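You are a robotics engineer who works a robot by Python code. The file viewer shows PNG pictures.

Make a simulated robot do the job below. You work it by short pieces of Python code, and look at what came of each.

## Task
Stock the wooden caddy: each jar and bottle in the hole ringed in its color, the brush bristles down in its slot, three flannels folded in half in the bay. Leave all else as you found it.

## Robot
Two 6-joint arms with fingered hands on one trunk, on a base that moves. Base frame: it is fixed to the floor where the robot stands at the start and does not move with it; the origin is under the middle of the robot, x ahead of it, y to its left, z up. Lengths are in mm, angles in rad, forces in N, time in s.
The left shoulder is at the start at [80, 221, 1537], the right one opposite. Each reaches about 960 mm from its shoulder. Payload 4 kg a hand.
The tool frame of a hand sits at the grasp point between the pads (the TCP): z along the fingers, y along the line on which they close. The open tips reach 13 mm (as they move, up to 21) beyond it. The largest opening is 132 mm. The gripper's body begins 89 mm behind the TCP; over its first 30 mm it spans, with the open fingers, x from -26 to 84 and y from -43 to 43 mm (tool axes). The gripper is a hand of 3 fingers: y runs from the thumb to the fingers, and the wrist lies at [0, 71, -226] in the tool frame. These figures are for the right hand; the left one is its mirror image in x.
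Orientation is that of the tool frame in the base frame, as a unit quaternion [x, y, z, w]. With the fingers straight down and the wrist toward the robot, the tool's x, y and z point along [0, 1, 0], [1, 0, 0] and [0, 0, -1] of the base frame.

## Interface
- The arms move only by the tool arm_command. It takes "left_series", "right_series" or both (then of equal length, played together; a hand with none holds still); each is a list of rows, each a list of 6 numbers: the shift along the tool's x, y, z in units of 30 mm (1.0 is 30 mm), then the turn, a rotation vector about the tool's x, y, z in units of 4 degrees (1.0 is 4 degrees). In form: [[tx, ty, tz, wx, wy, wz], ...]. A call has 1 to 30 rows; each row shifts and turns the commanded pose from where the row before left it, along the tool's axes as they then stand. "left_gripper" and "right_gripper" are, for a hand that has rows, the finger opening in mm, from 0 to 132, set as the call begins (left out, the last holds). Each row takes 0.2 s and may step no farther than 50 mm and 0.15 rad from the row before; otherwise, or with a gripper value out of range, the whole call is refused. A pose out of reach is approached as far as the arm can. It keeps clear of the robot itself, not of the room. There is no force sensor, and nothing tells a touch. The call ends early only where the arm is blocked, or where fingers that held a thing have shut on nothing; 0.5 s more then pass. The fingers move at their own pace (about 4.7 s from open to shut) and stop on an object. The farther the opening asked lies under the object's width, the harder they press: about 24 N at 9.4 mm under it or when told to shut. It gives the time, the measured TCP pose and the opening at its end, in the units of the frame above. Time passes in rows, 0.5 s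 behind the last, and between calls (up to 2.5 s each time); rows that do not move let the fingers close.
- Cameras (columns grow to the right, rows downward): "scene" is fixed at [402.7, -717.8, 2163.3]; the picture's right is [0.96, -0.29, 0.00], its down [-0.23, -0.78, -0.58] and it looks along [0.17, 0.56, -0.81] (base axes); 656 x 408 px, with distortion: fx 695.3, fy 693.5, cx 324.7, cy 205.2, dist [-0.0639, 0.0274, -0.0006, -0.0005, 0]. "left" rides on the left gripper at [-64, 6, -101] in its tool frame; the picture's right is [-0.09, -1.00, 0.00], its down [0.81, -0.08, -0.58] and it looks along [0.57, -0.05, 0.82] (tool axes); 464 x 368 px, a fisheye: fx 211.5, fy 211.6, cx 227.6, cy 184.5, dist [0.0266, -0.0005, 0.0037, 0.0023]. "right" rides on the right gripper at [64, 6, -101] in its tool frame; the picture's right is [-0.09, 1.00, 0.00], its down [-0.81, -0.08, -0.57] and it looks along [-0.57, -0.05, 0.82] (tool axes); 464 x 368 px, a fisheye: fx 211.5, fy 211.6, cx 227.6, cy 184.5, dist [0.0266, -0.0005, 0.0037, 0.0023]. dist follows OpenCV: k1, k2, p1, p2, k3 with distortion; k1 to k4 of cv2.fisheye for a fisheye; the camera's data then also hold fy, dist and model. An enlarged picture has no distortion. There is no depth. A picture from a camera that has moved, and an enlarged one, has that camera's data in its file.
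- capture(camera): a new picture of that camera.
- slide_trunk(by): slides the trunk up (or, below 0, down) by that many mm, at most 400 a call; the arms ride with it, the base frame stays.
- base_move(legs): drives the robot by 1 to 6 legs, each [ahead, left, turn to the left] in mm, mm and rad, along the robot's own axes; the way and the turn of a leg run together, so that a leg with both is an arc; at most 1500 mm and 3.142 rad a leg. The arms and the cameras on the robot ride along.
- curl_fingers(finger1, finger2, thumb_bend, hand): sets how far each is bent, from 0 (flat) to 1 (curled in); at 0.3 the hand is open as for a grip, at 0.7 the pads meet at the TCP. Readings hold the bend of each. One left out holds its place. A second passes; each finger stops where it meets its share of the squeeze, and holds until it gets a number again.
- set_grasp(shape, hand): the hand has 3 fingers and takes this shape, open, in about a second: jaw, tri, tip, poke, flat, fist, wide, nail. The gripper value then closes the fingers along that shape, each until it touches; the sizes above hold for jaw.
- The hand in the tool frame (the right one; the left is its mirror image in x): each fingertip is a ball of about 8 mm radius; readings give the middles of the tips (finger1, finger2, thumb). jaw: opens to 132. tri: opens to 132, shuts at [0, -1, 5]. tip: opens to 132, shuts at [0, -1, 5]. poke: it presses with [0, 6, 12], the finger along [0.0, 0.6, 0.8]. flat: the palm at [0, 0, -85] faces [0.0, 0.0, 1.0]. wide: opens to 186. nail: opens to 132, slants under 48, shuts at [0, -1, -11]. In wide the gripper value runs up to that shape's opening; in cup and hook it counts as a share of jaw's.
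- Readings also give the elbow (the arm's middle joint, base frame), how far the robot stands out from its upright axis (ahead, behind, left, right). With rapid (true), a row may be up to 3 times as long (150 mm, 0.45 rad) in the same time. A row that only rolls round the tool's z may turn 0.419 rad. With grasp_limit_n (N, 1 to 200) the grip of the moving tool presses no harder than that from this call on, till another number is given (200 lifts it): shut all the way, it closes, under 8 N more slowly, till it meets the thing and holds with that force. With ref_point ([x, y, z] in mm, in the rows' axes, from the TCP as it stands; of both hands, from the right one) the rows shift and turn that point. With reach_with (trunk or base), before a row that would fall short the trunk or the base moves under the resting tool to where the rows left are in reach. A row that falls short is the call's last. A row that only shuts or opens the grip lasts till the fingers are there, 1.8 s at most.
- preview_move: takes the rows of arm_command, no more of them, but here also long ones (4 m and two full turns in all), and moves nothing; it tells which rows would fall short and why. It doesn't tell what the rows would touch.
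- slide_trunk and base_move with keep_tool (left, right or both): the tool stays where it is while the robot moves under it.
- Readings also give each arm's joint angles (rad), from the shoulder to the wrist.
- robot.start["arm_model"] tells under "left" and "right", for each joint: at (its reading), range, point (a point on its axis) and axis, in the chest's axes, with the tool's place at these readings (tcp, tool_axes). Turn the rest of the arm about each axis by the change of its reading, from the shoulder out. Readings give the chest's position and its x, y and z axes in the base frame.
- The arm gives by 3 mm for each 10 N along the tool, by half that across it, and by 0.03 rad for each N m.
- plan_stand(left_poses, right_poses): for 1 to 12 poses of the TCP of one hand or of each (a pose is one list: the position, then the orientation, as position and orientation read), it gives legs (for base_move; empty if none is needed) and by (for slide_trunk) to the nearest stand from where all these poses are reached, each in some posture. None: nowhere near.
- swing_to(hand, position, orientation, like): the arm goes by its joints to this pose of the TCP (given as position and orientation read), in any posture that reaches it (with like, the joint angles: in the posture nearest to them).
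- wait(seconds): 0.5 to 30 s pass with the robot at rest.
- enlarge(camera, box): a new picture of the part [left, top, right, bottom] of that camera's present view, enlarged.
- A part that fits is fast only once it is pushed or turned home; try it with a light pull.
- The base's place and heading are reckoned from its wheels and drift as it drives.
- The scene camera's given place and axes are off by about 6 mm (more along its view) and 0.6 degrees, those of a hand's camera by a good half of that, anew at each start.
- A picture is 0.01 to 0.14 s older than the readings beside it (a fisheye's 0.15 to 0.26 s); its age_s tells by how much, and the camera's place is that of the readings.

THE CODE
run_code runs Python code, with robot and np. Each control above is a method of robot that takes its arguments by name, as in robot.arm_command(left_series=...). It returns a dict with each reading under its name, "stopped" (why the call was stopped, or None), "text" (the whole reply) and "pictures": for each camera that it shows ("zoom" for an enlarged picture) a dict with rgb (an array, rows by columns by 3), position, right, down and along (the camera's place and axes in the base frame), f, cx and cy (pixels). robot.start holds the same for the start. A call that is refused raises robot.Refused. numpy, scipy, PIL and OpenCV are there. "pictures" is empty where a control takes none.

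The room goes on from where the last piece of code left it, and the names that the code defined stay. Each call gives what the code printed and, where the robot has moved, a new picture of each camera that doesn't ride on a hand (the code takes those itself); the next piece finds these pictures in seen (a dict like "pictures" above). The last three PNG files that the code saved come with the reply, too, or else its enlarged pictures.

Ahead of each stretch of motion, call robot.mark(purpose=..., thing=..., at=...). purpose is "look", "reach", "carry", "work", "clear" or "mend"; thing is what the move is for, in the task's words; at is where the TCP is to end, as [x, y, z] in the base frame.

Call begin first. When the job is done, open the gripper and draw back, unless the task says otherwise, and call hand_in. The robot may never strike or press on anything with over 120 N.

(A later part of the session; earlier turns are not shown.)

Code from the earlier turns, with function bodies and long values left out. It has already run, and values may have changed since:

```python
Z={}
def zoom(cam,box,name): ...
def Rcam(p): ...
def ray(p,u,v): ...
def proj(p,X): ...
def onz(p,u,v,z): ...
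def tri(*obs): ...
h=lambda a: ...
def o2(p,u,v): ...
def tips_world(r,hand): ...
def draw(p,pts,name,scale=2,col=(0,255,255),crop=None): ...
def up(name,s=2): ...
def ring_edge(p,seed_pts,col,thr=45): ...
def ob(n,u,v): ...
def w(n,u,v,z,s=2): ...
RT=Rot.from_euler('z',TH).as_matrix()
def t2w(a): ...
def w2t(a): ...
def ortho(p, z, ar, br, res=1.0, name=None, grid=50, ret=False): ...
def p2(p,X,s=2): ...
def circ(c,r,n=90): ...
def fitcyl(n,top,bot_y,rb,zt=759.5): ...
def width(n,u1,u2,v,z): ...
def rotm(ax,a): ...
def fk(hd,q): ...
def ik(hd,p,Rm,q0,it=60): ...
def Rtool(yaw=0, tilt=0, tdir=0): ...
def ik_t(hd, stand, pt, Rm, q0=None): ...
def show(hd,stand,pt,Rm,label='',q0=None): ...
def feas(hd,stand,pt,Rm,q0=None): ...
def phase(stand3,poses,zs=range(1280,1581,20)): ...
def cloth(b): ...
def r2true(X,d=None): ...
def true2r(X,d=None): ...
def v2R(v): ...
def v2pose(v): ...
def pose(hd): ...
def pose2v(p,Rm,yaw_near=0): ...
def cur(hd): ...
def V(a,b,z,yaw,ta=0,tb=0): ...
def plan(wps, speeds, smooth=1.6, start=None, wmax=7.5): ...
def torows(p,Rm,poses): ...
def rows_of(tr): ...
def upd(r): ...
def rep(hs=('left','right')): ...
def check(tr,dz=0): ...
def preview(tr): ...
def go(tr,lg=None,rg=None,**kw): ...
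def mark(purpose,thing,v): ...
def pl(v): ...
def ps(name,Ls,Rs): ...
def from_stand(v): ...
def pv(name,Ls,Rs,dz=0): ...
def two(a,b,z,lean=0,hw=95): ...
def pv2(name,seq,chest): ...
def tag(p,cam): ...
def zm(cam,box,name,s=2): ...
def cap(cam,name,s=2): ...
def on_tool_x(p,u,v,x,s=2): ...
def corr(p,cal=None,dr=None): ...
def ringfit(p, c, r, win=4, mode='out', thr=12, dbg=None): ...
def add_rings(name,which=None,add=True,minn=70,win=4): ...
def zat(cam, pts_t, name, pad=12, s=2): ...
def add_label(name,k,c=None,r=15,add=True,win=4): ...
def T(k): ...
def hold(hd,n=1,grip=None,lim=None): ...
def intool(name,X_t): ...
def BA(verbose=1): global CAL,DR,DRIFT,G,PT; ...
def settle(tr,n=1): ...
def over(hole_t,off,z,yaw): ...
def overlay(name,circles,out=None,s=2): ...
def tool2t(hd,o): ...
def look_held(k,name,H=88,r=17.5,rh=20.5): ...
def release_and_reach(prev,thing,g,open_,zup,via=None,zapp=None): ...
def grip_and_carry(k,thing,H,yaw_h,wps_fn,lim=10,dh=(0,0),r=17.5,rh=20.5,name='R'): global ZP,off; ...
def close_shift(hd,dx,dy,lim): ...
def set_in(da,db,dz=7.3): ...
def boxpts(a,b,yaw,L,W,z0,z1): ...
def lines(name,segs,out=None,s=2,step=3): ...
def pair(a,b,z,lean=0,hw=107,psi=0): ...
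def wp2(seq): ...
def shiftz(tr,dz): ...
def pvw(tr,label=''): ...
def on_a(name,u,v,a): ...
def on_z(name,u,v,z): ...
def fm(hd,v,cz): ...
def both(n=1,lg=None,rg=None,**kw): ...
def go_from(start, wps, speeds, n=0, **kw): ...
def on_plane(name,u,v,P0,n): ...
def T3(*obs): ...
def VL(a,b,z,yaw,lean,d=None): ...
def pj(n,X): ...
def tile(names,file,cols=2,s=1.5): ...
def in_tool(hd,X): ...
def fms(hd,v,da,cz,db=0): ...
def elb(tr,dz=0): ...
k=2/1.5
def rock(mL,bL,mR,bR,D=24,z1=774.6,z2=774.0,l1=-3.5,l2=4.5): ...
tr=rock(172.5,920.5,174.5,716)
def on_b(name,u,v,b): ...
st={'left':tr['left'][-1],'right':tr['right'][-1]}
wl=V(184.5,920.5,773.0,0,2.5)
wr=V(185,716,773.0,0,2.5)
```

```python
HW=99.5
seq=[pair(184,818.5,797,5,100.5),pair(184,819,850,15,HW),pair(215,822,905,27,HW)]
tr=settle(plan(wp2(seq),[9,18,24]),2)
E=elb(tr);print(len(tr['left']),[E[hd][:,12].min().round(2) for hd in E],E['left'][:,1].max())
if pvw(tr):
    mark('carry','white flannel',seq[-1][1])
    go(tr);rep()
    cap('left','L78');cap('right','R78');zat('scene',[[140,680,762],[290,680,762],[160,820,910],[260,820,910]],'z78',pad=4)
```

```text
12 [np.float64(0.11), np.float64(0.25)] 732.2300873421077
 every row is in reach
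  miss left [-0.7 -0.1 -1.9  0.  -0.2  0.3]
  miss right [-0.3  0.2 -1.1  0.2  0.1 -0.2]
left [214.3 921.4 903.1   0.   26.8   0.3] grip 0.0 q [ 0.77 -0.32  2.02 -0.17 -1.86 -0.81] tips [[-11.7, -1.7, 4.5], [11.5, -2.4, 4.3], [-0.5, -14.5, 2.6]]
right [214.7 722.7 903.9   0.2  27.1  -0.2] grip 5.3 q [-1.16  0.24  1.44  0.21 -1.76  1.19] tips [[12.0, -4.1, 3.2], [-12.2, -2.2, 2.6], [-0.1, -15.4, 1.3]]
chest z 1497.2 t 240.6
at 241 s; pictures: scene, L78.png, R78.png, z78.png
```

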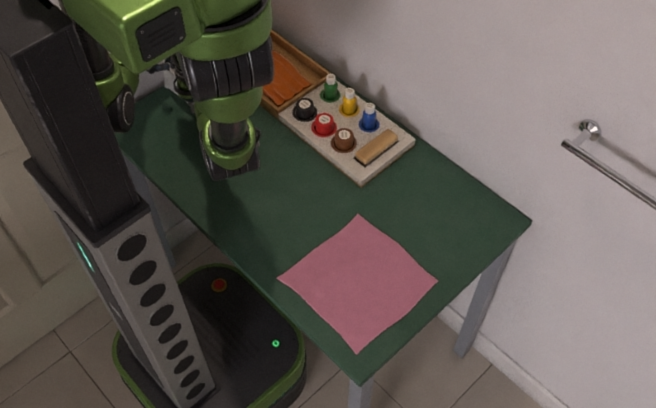

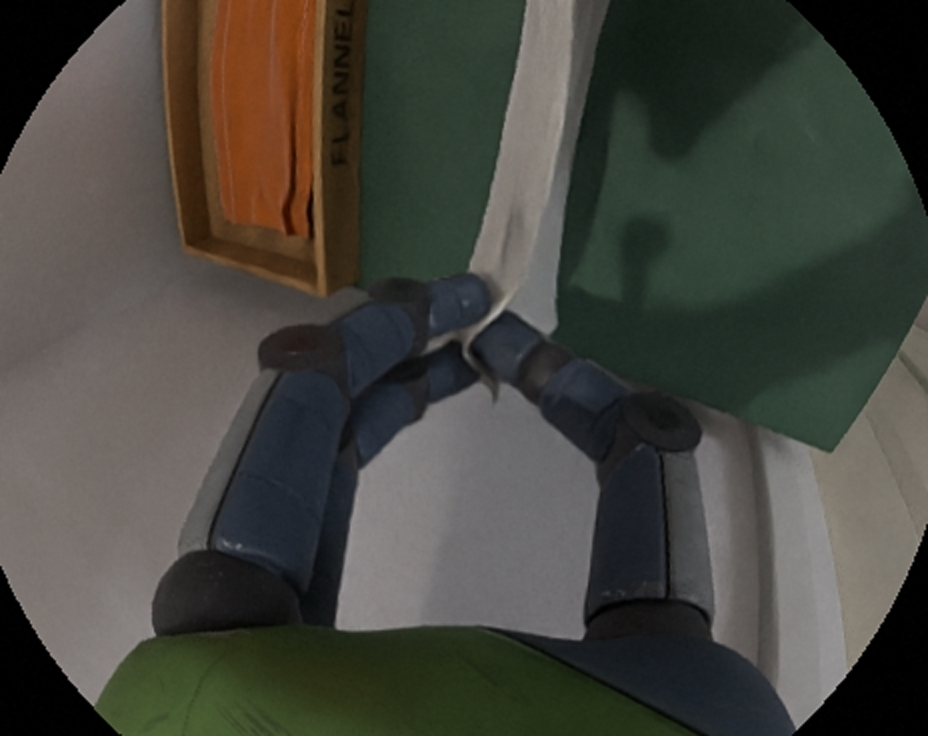

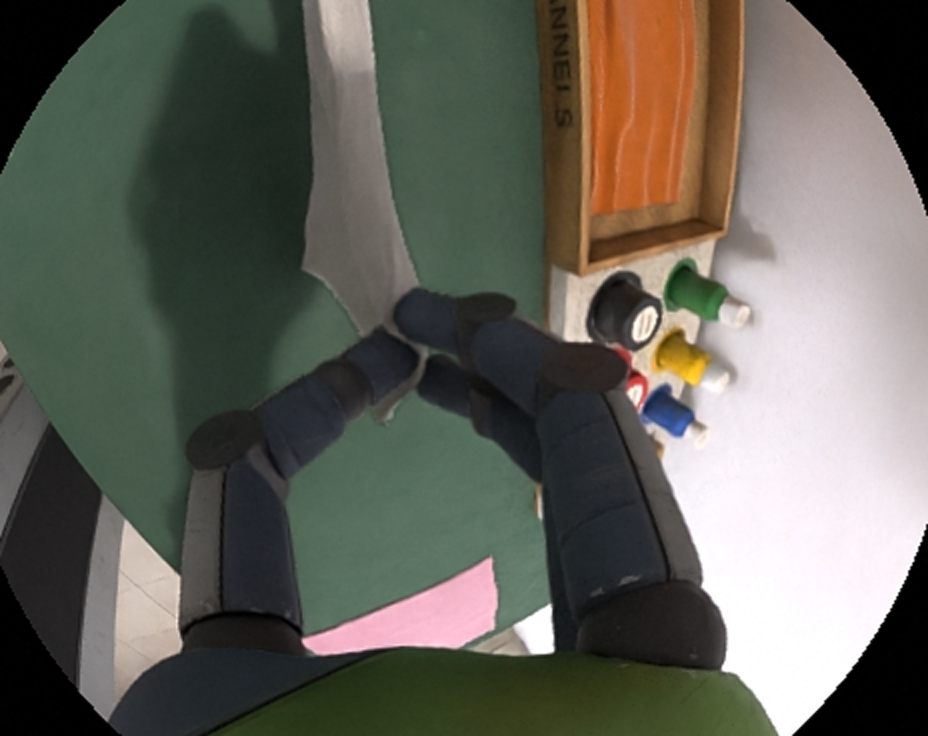

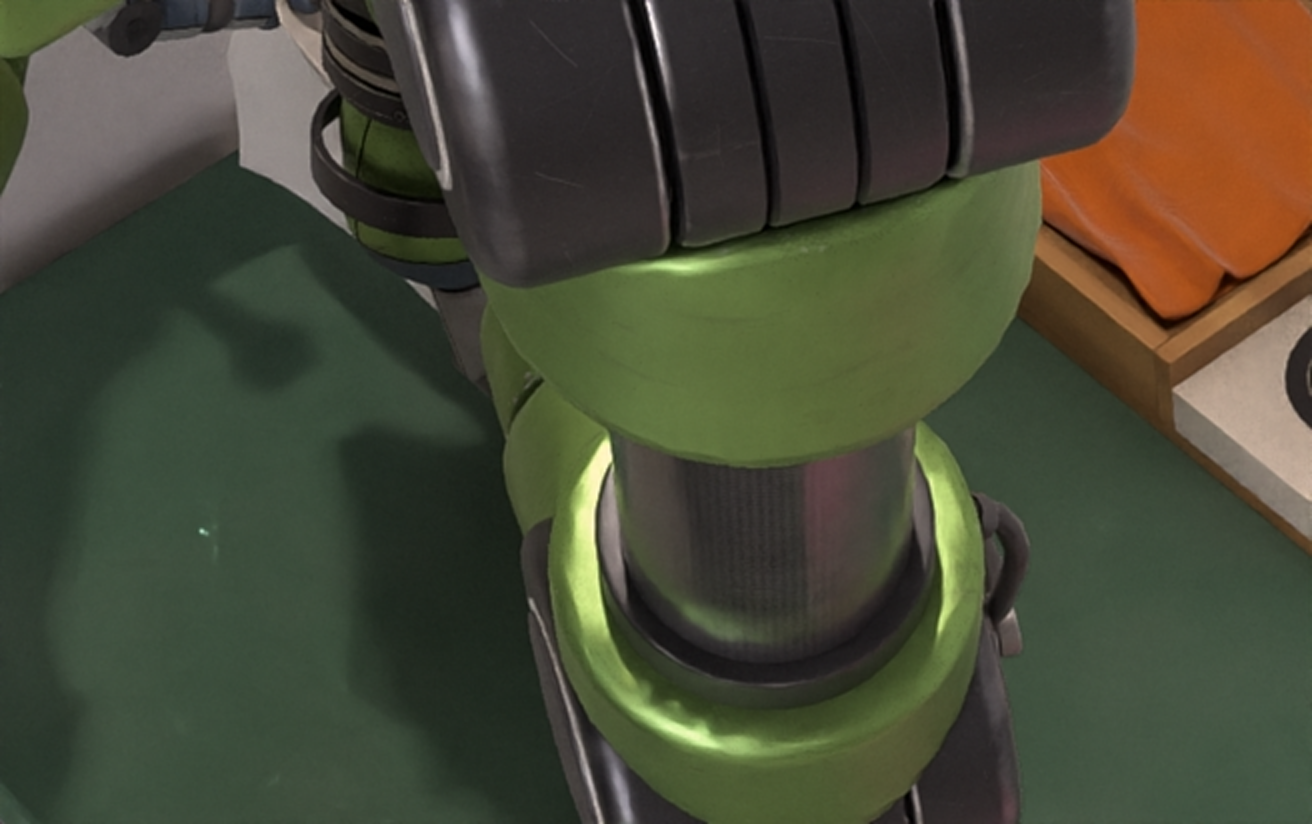

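```python
seq=[pair(330,828,960,36,HW),pair(470,833,978,39,HW),pair(534,835,978,38,HW)]
tr=settle(plan(wp2(seq),[34,36,20],smooth=2.6),1)
E=elb(tr);print(len(tr['left']),[E[hd][:,12].min().round(2) for hd in E],E['left'][:,1].max())
if pvw(tr):
    mark('carry','white flannel',pair(534,835,902,38,HW)[1])
    r=go(tr)
    if not r['stopped']:
        upd(robot.slide_trunk(by=-76))
    rep()
    cap('left','L79');cap('right','R79');zat('scene',[[480,690,766],[580,690,766],[500,760,910],[560,760,910]],'z79',pad=4)
```

```text
15 [np.float64(0.08), np.float64(0.22)] 800.6273847458035
 every row is in reach
  miss left [-0.2 -0.3  0.9  0.   0.4  0.2]
  miss right [ 0.5 -1.2 -0.6 -0.2 -0.   0. ]
left [534.5 934.  903.3   0.   38.4   0.2] grip 0.0 q [ 0.4   0.34  1.48 -0.02 -1.84 -0.41] tips [[-11.7, -1.7, 4.5], [11.5, -2.4, 4.3], [-0.2, -13.5, 2.2]]
right [534.9 734.  902.1  -0.2  38.    0. ] grip 5.3 q [-0.76  0.82  0.67  0.02 -1.5   0.76] tips [[12.0, -4.1, 3.2], [-12.2, -2.2, 2.6], [-0.1, -15.4, 1.3]]
chest z 1421.3 t 246.5
at 247 s; pictures: scene, L79.png, R79.png, z79.png
```

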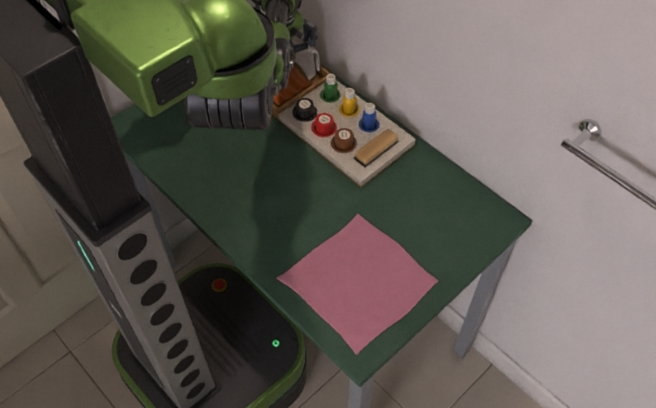

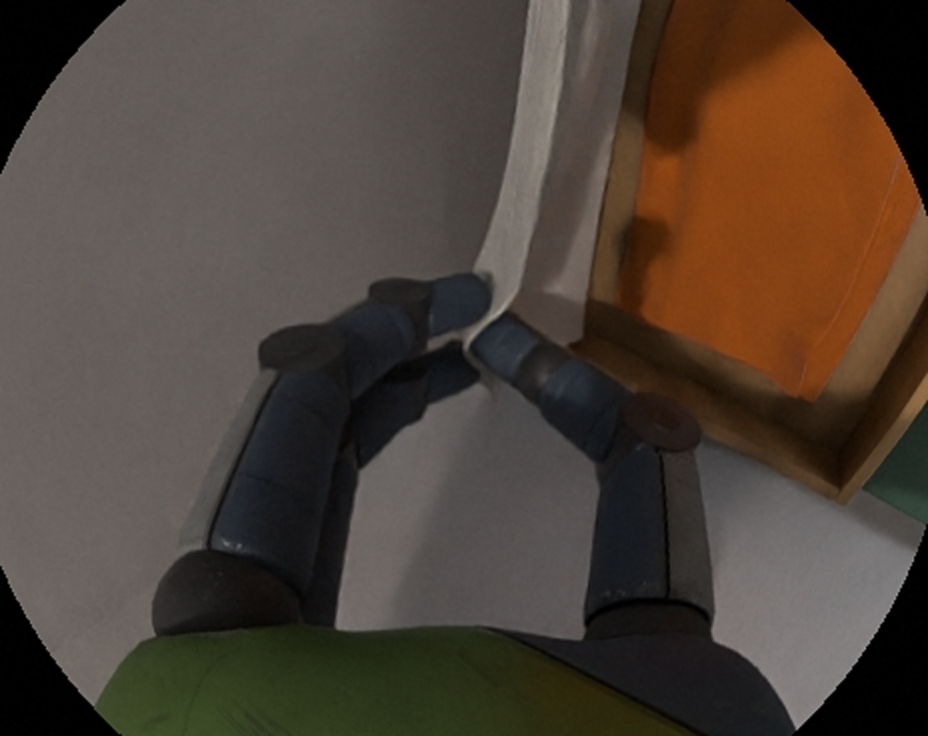

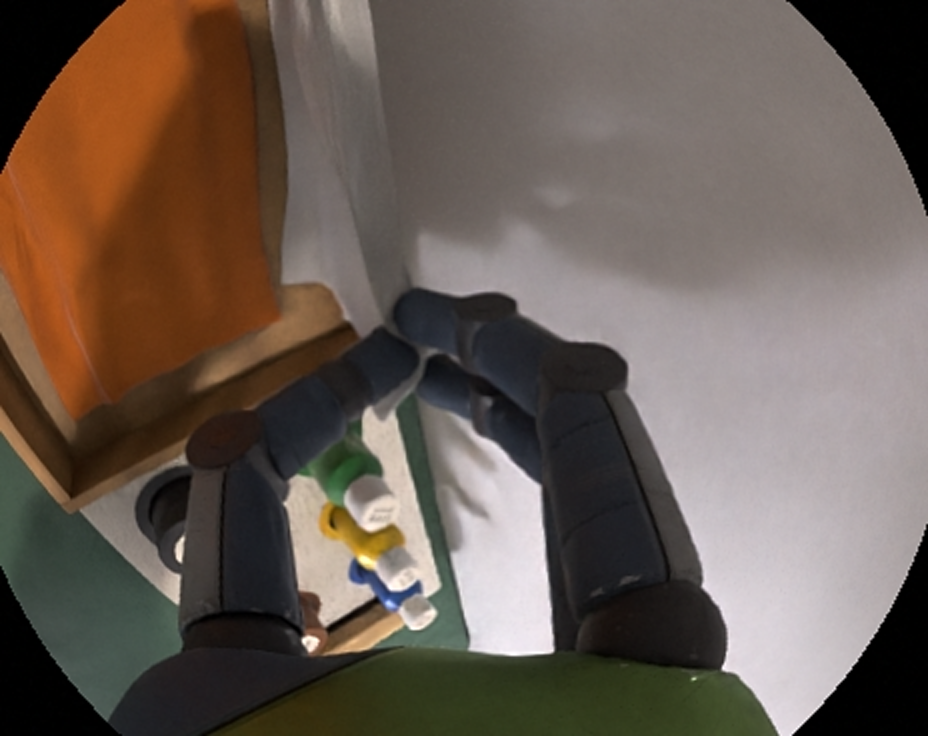

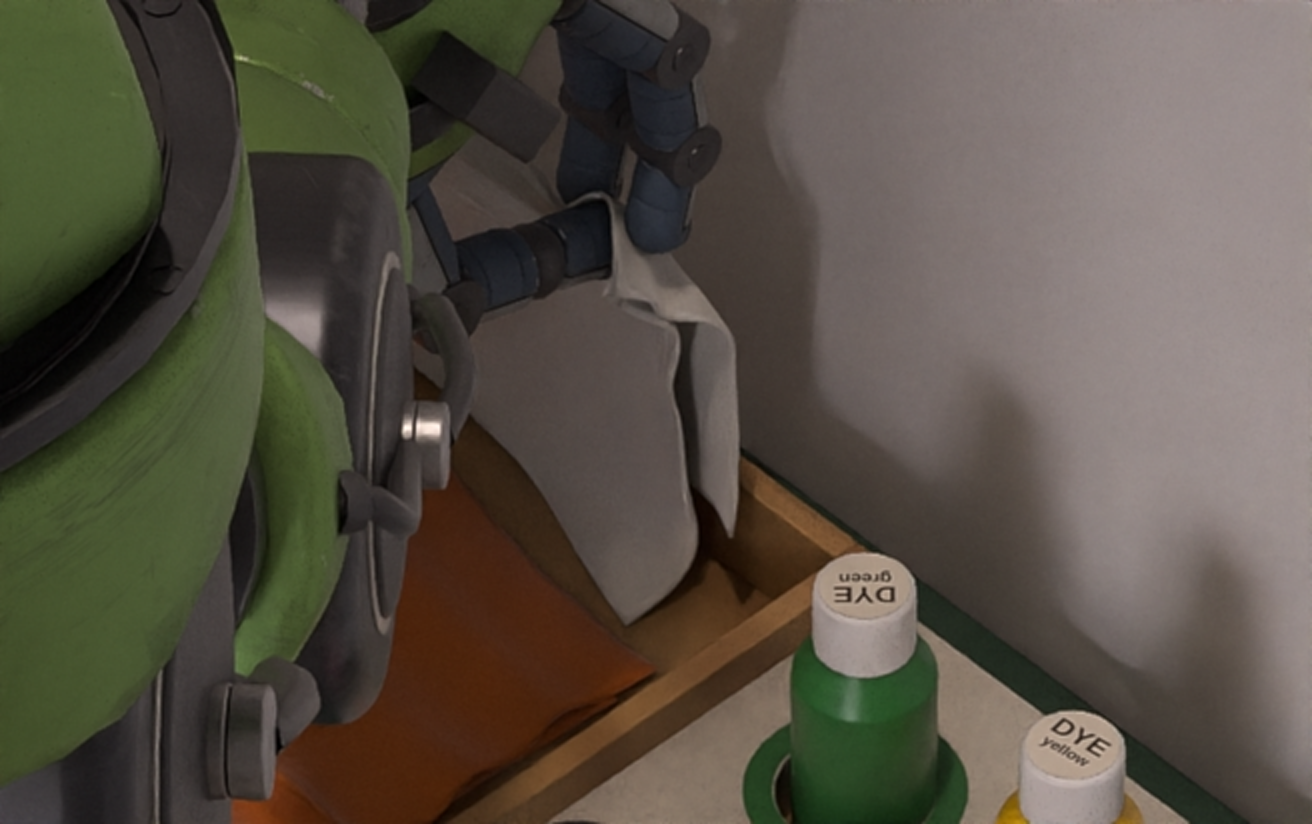

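```python
print('near R',T3(('R79',281,285),('z79',626,624)),'bend',T3(('R79',325,284),('z79',692,562)))
for b in (700,705,710,715): print(b,on_b('z79',731,538,b).round(0),on_b('z79',735,345,b).round(0))
print('near L (prev. pose)',T3(('L78',556,330),('z78',240,166)))
zm('right',[110,60,230,200],'R79z');zm('left',[220,60,340,200],'L79z')
zat('scene',[[510,700,766],[560,700,766],[520,730,905],[550,730,905]],'z79b',pad=2)
```

```text
near R (array([523., 725., 767.]), [0.0, 0.0]) bend (array([543., 721., 778.]), [0.8, 0.8])
700 [537. 700. 805.] [539. 700. 868.]
705 [541. 705. 798.] [544. 705. 861.]
710 [546. 710. 792.] [548. 710. 855.]
715 [551. 715. 785.] [553. 715. 849.]
near L (prev. pose) (array([206., 973., 779.]), [0.2, 0.2])
at 247 s; pictures: R79z.png, L79z.png, z79b.png
```

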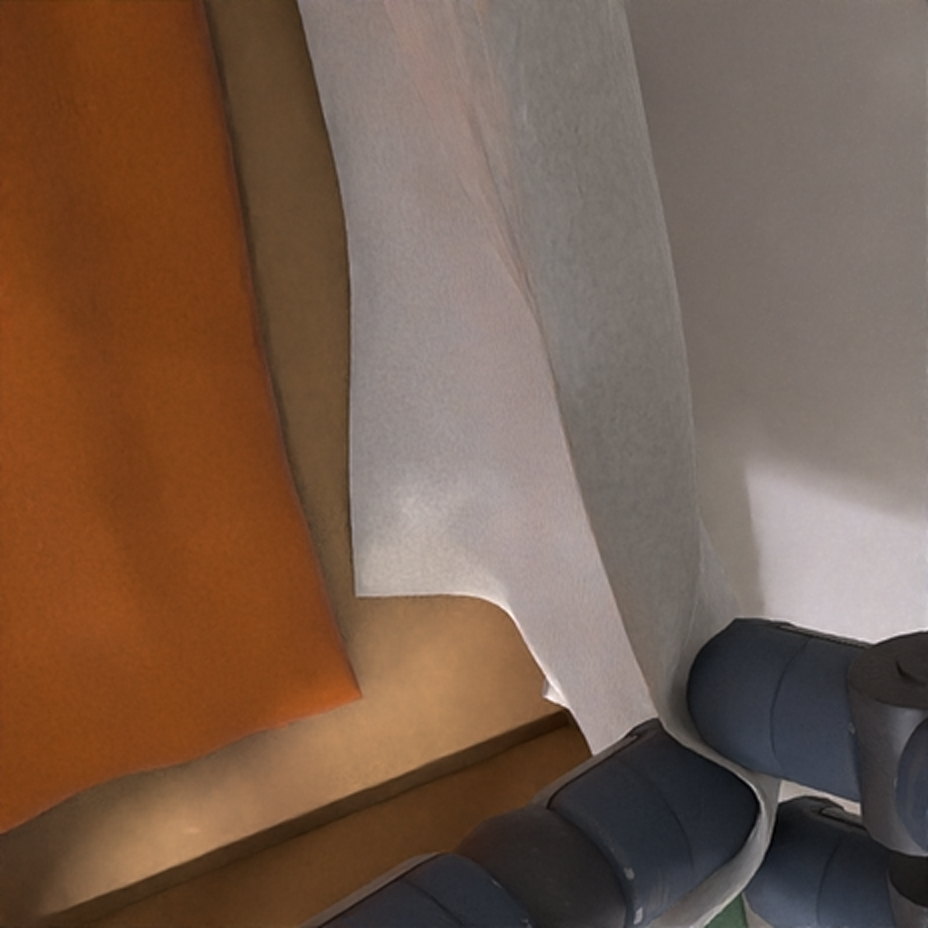

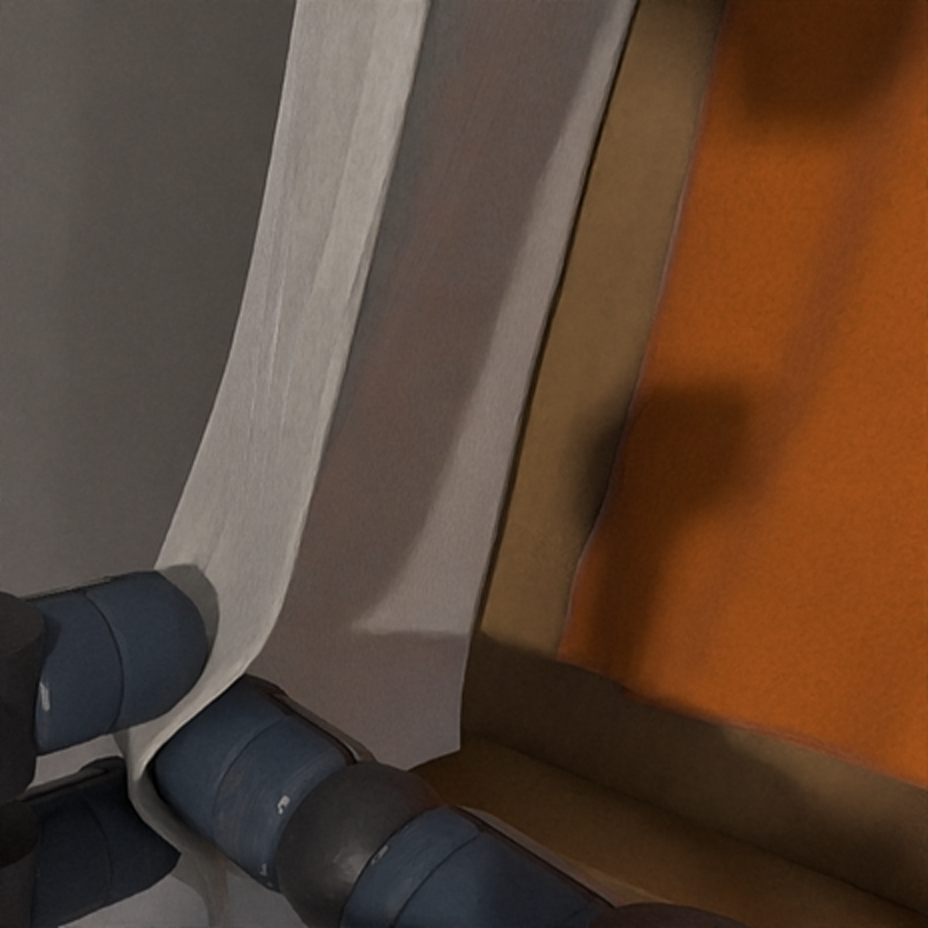

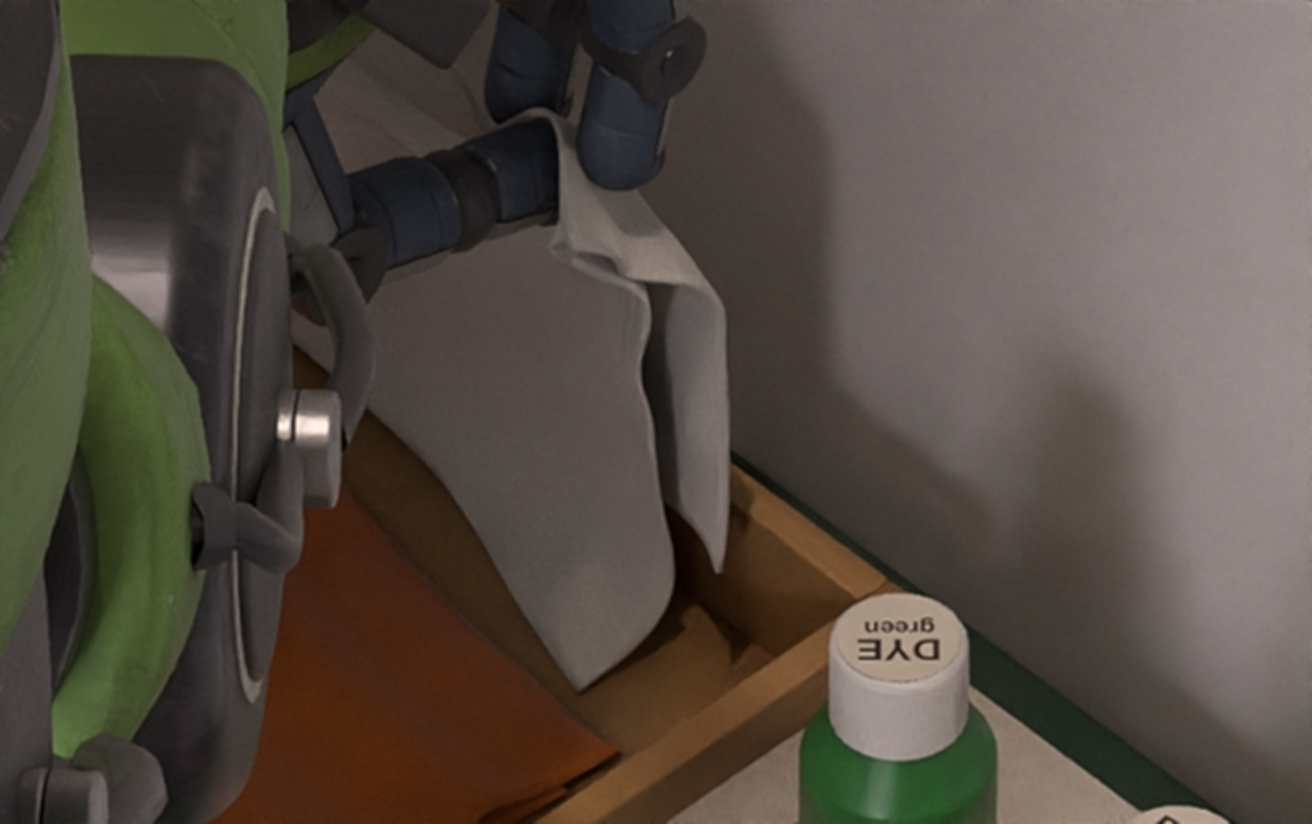

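```python
Lw=[V(538,932,898,0,38),V(535,932,890,0,38),V(511,932,876,0,36)]
Rw=[V(539,734,921,0,38),V(536,734,912,0,38),V(511,734,897,0,36)]
tr=settle(plan({'left':Lw,'right':Rw},[8,5,8],smooth=1.2),2)
E=elb(tr);print(len(tr['left']),[E[hd][:,12].min().round(2) for hd in E])
if pvw(tr):
    mark('carry','white flannel',Rw[-1])
    go(tr);rep()
    cap('left','L80',0);cap('right','R80',0);tile(['L80','R80'],'t1.png')
    zat('scene',[[480,700,766],[560,700,766],[500,730,905],[540,730,905]],'z80',pad=3)
```

```text
12 [np.float64(0.18), np.float64(0.45)]
 every row is in reach
  miss left [-0.4  0.4 -0.1 -0.2 -0.1 -0.4]
  miss right [-0.8 -0.2 -0.2 -0.2 -0.1 -0. ]
left [510.6 932.4 875.9  -0.2  35.9  -0.4] grip 0.0 q [ 0.41  0.3   1.47 -0.03 -1.83 -0.43] tips [[-11.7, -1.7, 4.5], [11.5, -2.4, 4.3], [-0.2, -13.5, 2.2]]
right [510.2 733.8 896.8  -0.2  35.9  -0. ] grip 5.3 q [-0.78  0.76  0.77  0.05 -1.57  0.78] tips [[12.0, -4.1, 3.2], [-12.2, -2.2, 2.6], [-0.1, -15.4, 1.3]]
chest z 1421.5 t 249.5
at 250 s; pictures: scene, t1.png, z80.png
```

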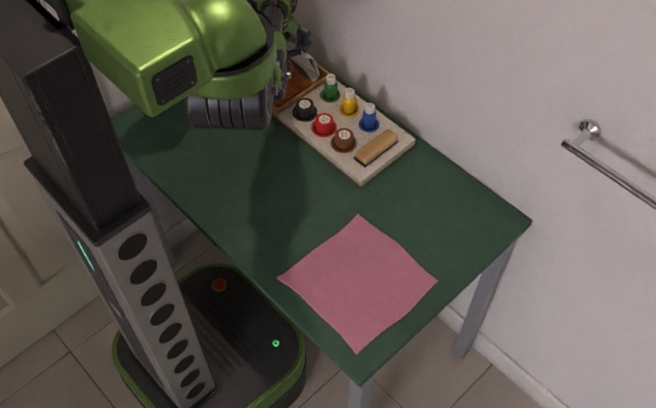

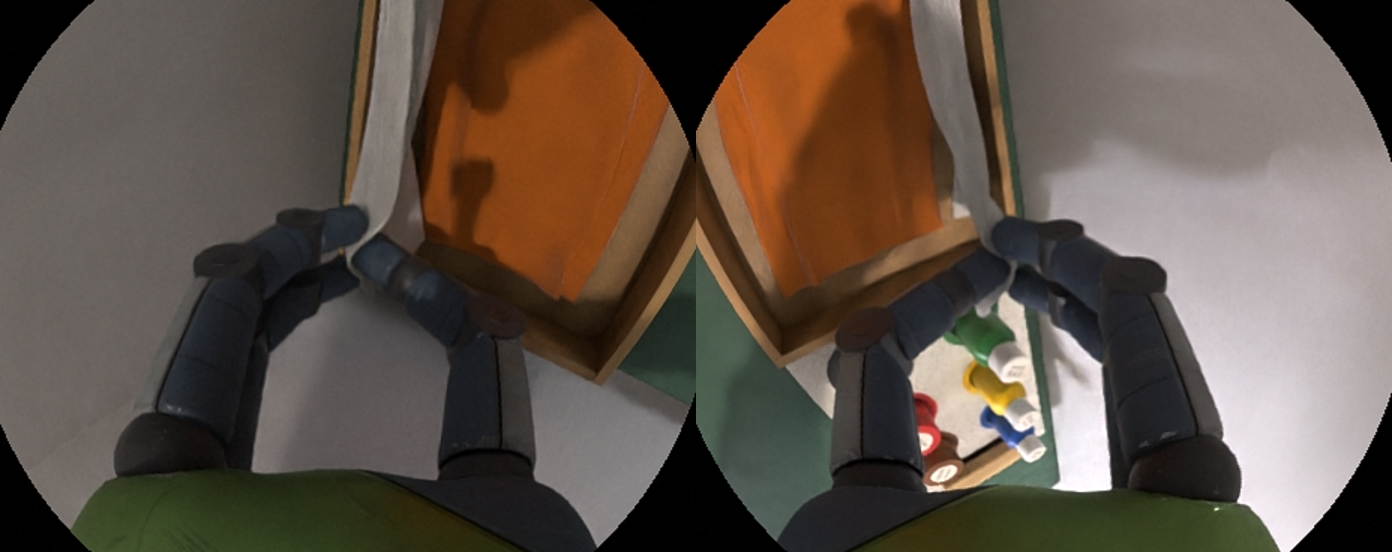

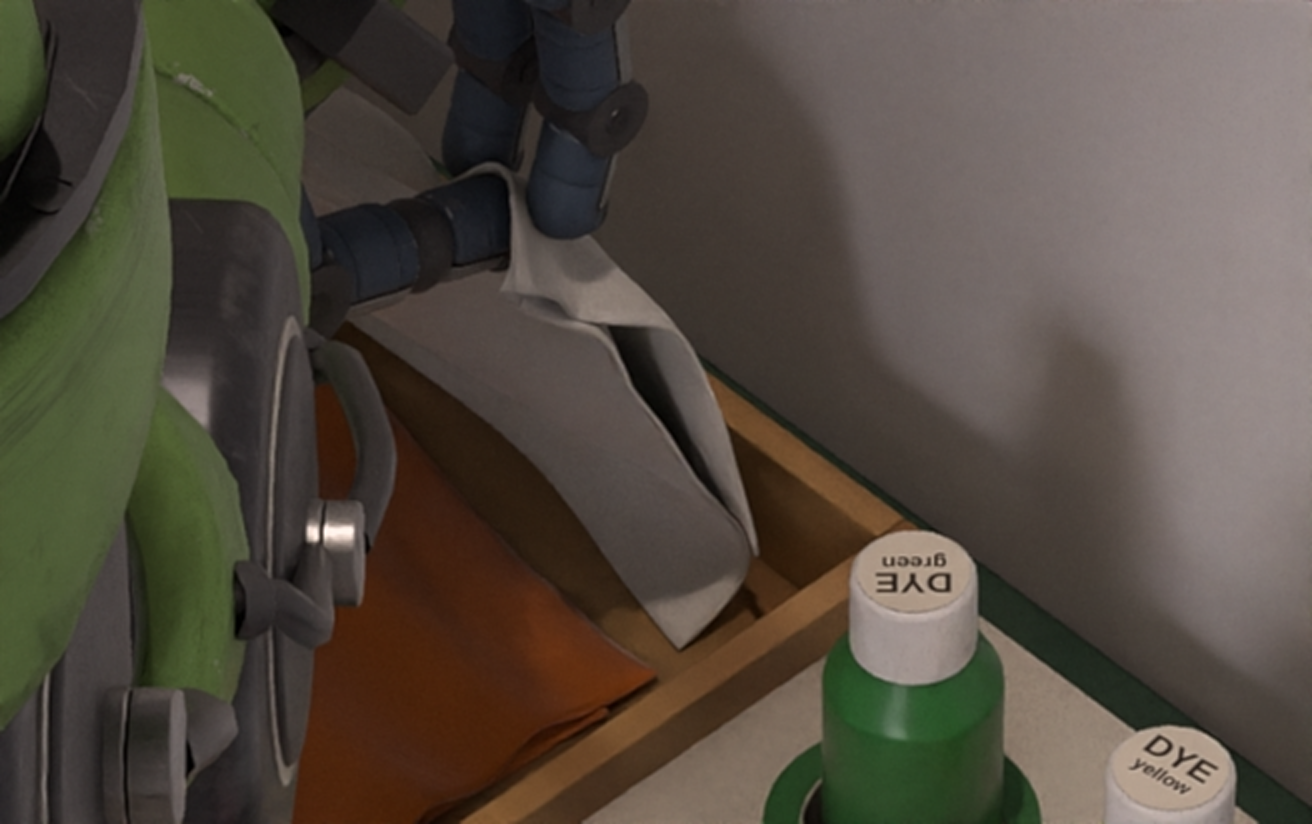

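```python
zm('right',[130,70,230,190],'R80z');zm('left',[220,60,320,190],'L80z')
print('near R',T3(('R80',(953-696)*k,221*k),('z80',680,649)))
for b in (690,695,700,705): print(b,'far corner',on_b('z80',757,555,b).round(0),'bend',on_b('z80',748,560,b+8).round(0))
print('hem L',[on_z('L80',u*k,v*k,770).round(0)[:2] for u,v in [(425,240),(419,190),(412,145),(430,60),(443,3)]])
print('hem R',[on_z('R80',(u-696)*k,v*k,768).round(0)[:2] for u,v in [(953,221),(953,160),(935,120),(915,60),(910,3)]])
zat('scene',[[500,700,766],[560,700,766],[500,820,790],[540,820,790]],'z80b',pad=3)
```

```text
near R (array([525., 709., 768.]), [0.1, 0.1])
690 far corner [530. 690. 805.] bend [535. 698. 795.]
695 far corner [534. 695. 798.] bend [539. 703. 788.]
700 far corner [539. 700. 792.] bend [544. 708. 782.]
705 far corner [544. 705. 785.] bend [548. 713. 775.]
hem L [array([512., 965.]), array([524., 932.]), array([535., 903.]), array([532., 847.]), array([529., 810.])]
hem R [array([525., 709.]), array([535., 754.]), array([528., 785.]), array([522., 828.]), array([524., 868.])]
at 250 s; pictures: R80z.png, L80z.png, z80b.png
```

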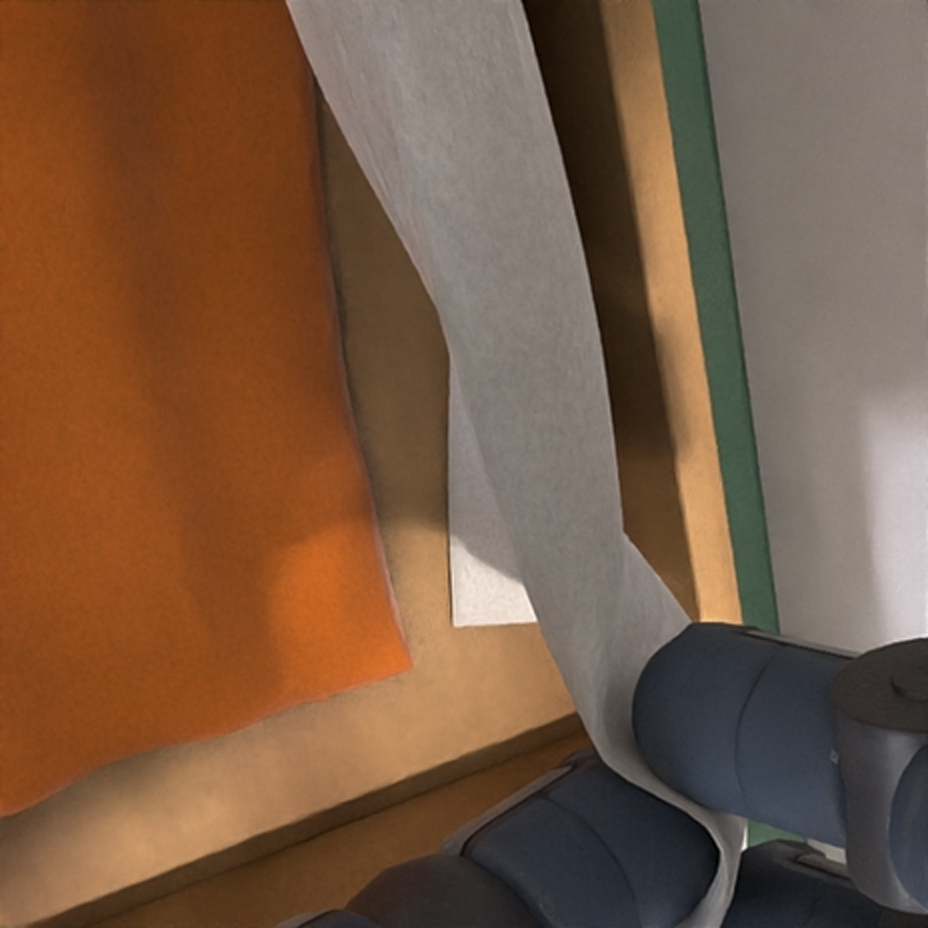

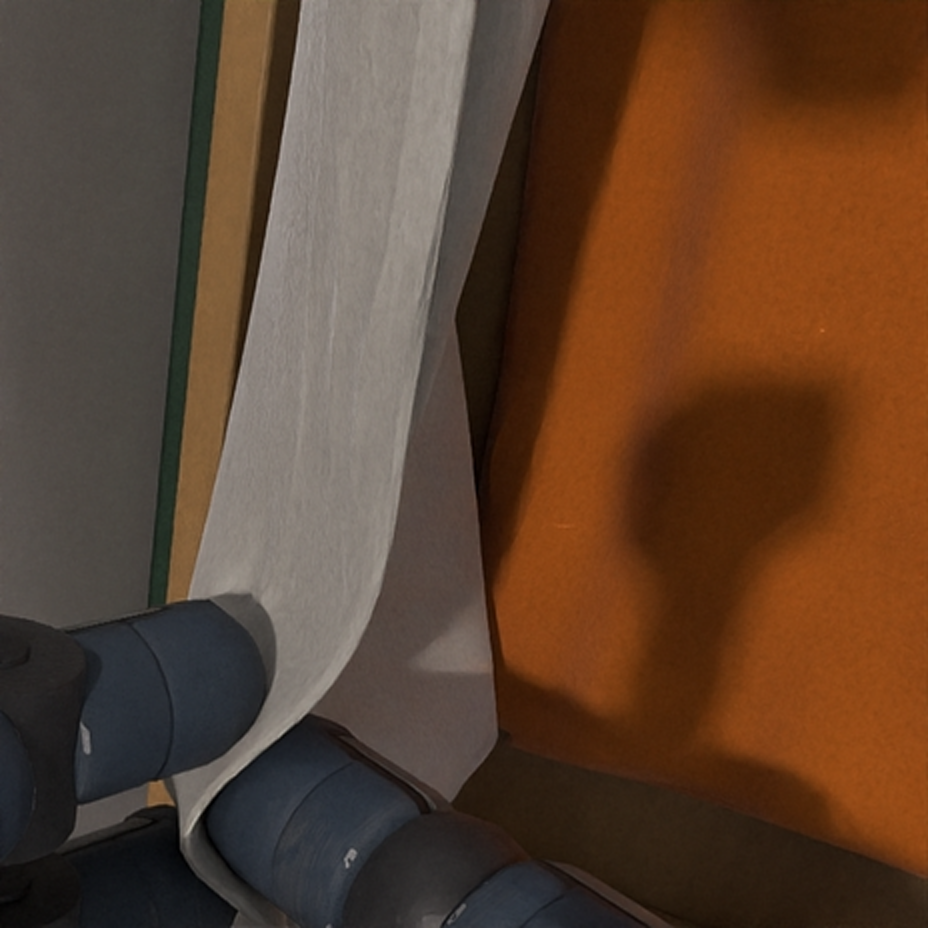

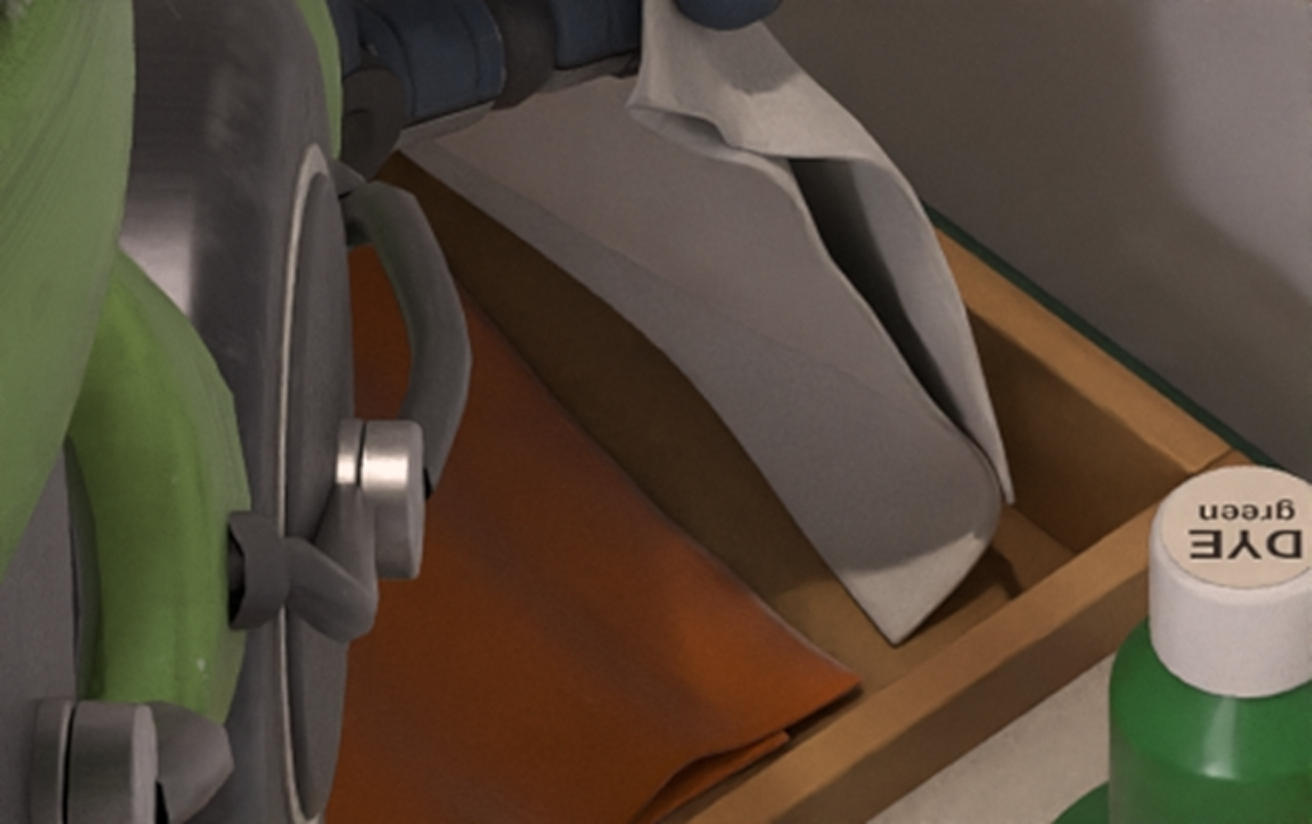

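```python
Lw=[V(475,932,872,0,35)];Rw=[V(473,734,891,0,35)]
tr=settle(plan({'left':Lw,'right':Rw},[9],smooth=1.4),2)
if pvw(tr):
    mark('carry','white flannel',Rw[-1])
    go(tr);rep()
    cap('left','L81',0);cap('right','R81',0);tile(['L81','R81'],'t1.png')
    zat('scene',[[450,700,766],[560,700,766],[470,730,900],[540,730,900]],'z81',pad=3)
```

```text
every row is in reach
  miss left [-0.  -0.4 -0.7  0.1 -0.   0.4]
  miss right [-0.2 -0.2  0.3 -0.2  0.1 -0.1]
left [475.  931.6 871.3   0.1  35.    0.4] grip 0.0 q [ 0.44  0.21  1.57 -0.04 -1.86 -0.44] tips [[-11.7, -1.7, 4.5], [11.5, -2.4, 4.3], [-0.2, -13.5, 2.2]]
right [472.8 733.8 891.3  -0.2  35.1  -0.1] grip 5.3 q [-0.81  0.66  0.94  0.06 -1.65  0.82] tips [[12.0, -4.1, 3.2], [-12.2, -2.2, 2.6], [-0.1, -15.4, 1.3]]
chest z 1421.5 t 251.4
at 252 s; pictures: scene, t1.png, z81.png
```

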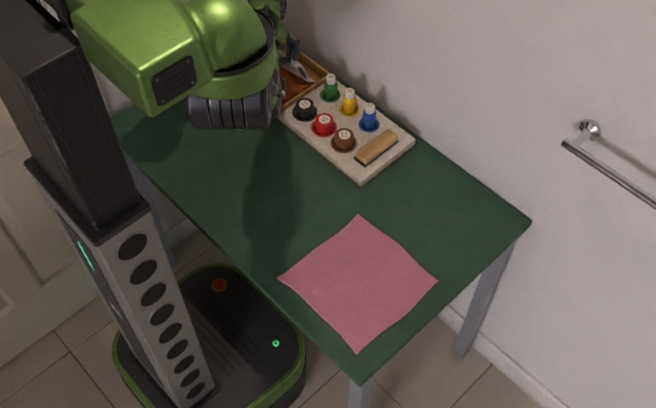

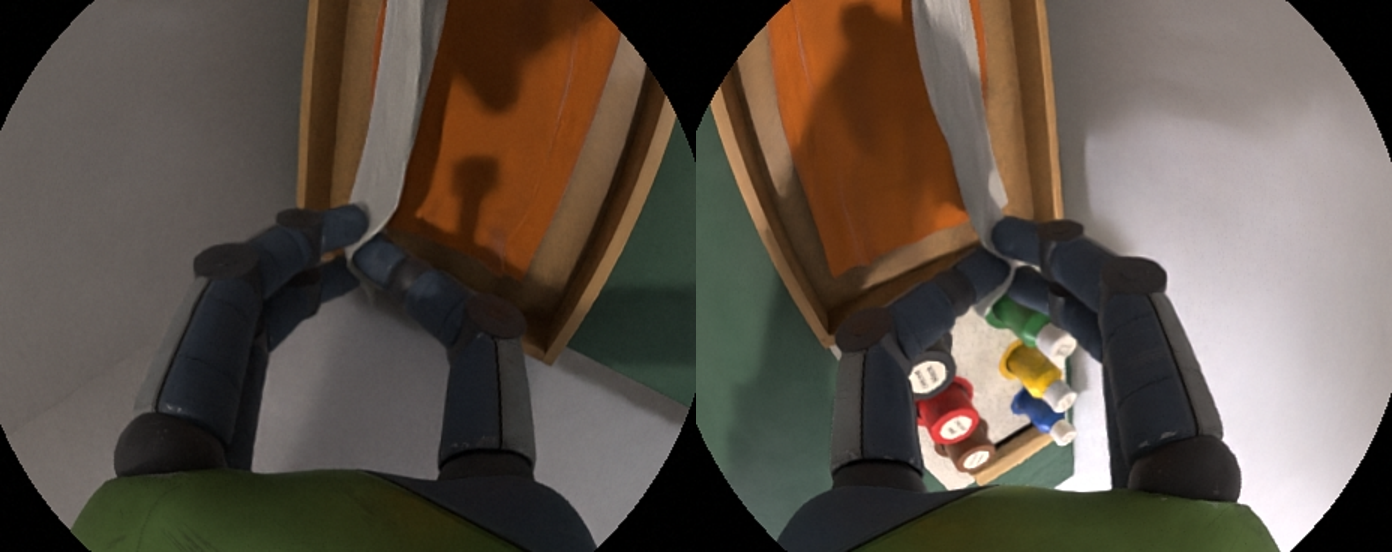

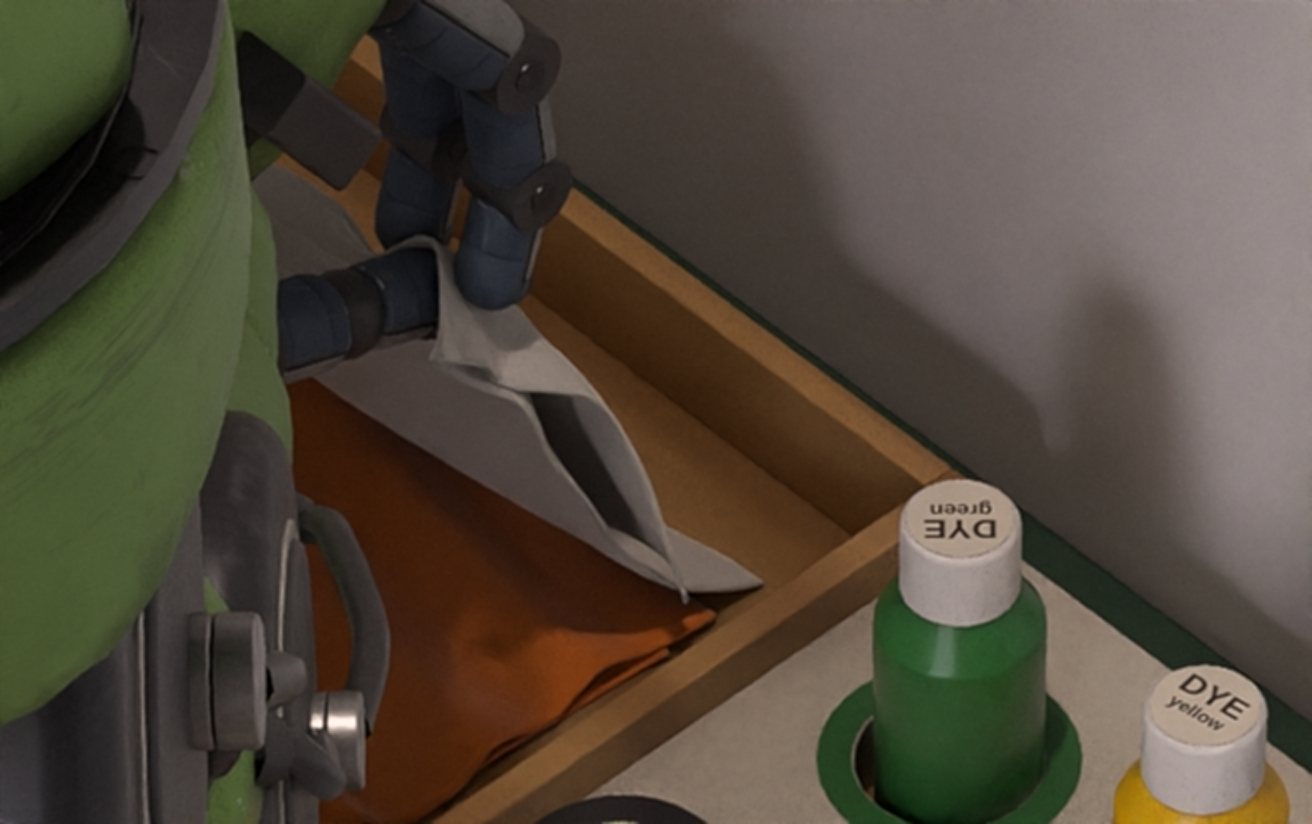

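```python
print('near R',on_z('z81',762,585,769).round(0),on_z('R81',(1007-696)*k,205*k,769).round(0))
for b in (690,695,700,705): print(b,'far corner',on_b('z81',686,603,b).round(0),'near side edge',on_b('z81',680,588,b+10).round(0),on_b('z81',605,525,b+10).round(0))
print('orange corner',on_z('z81',717,615,770).round(0),'before',on_z('z80',657,680,770).round(0))
zm('right',[130,0,250,170],'R81z');zm('left',[210,0,330,170],'L81z')
```

```text
near R [530. 706. 769.] [530. 709. 769.]
690 far corner [494. 690. 800.] near side edge [501. 700. 792.] [481. 700. 825.]
695 far corner [498. 695. 794.] near side edge [505. 705. 786.] [485. 705. 818.]
700 far corner [503. 700. 787.] near side edge [510. 710. 779.] [489. 710. 812.]
705 far corner [507. 705. 780.] near side edge [514. 715. 773.] [494. 715. 805.]
orange corner [516. 705. 770.] before [515. 704. 770.]
at 252 s; pictures: R81z.png, L81z.png
```

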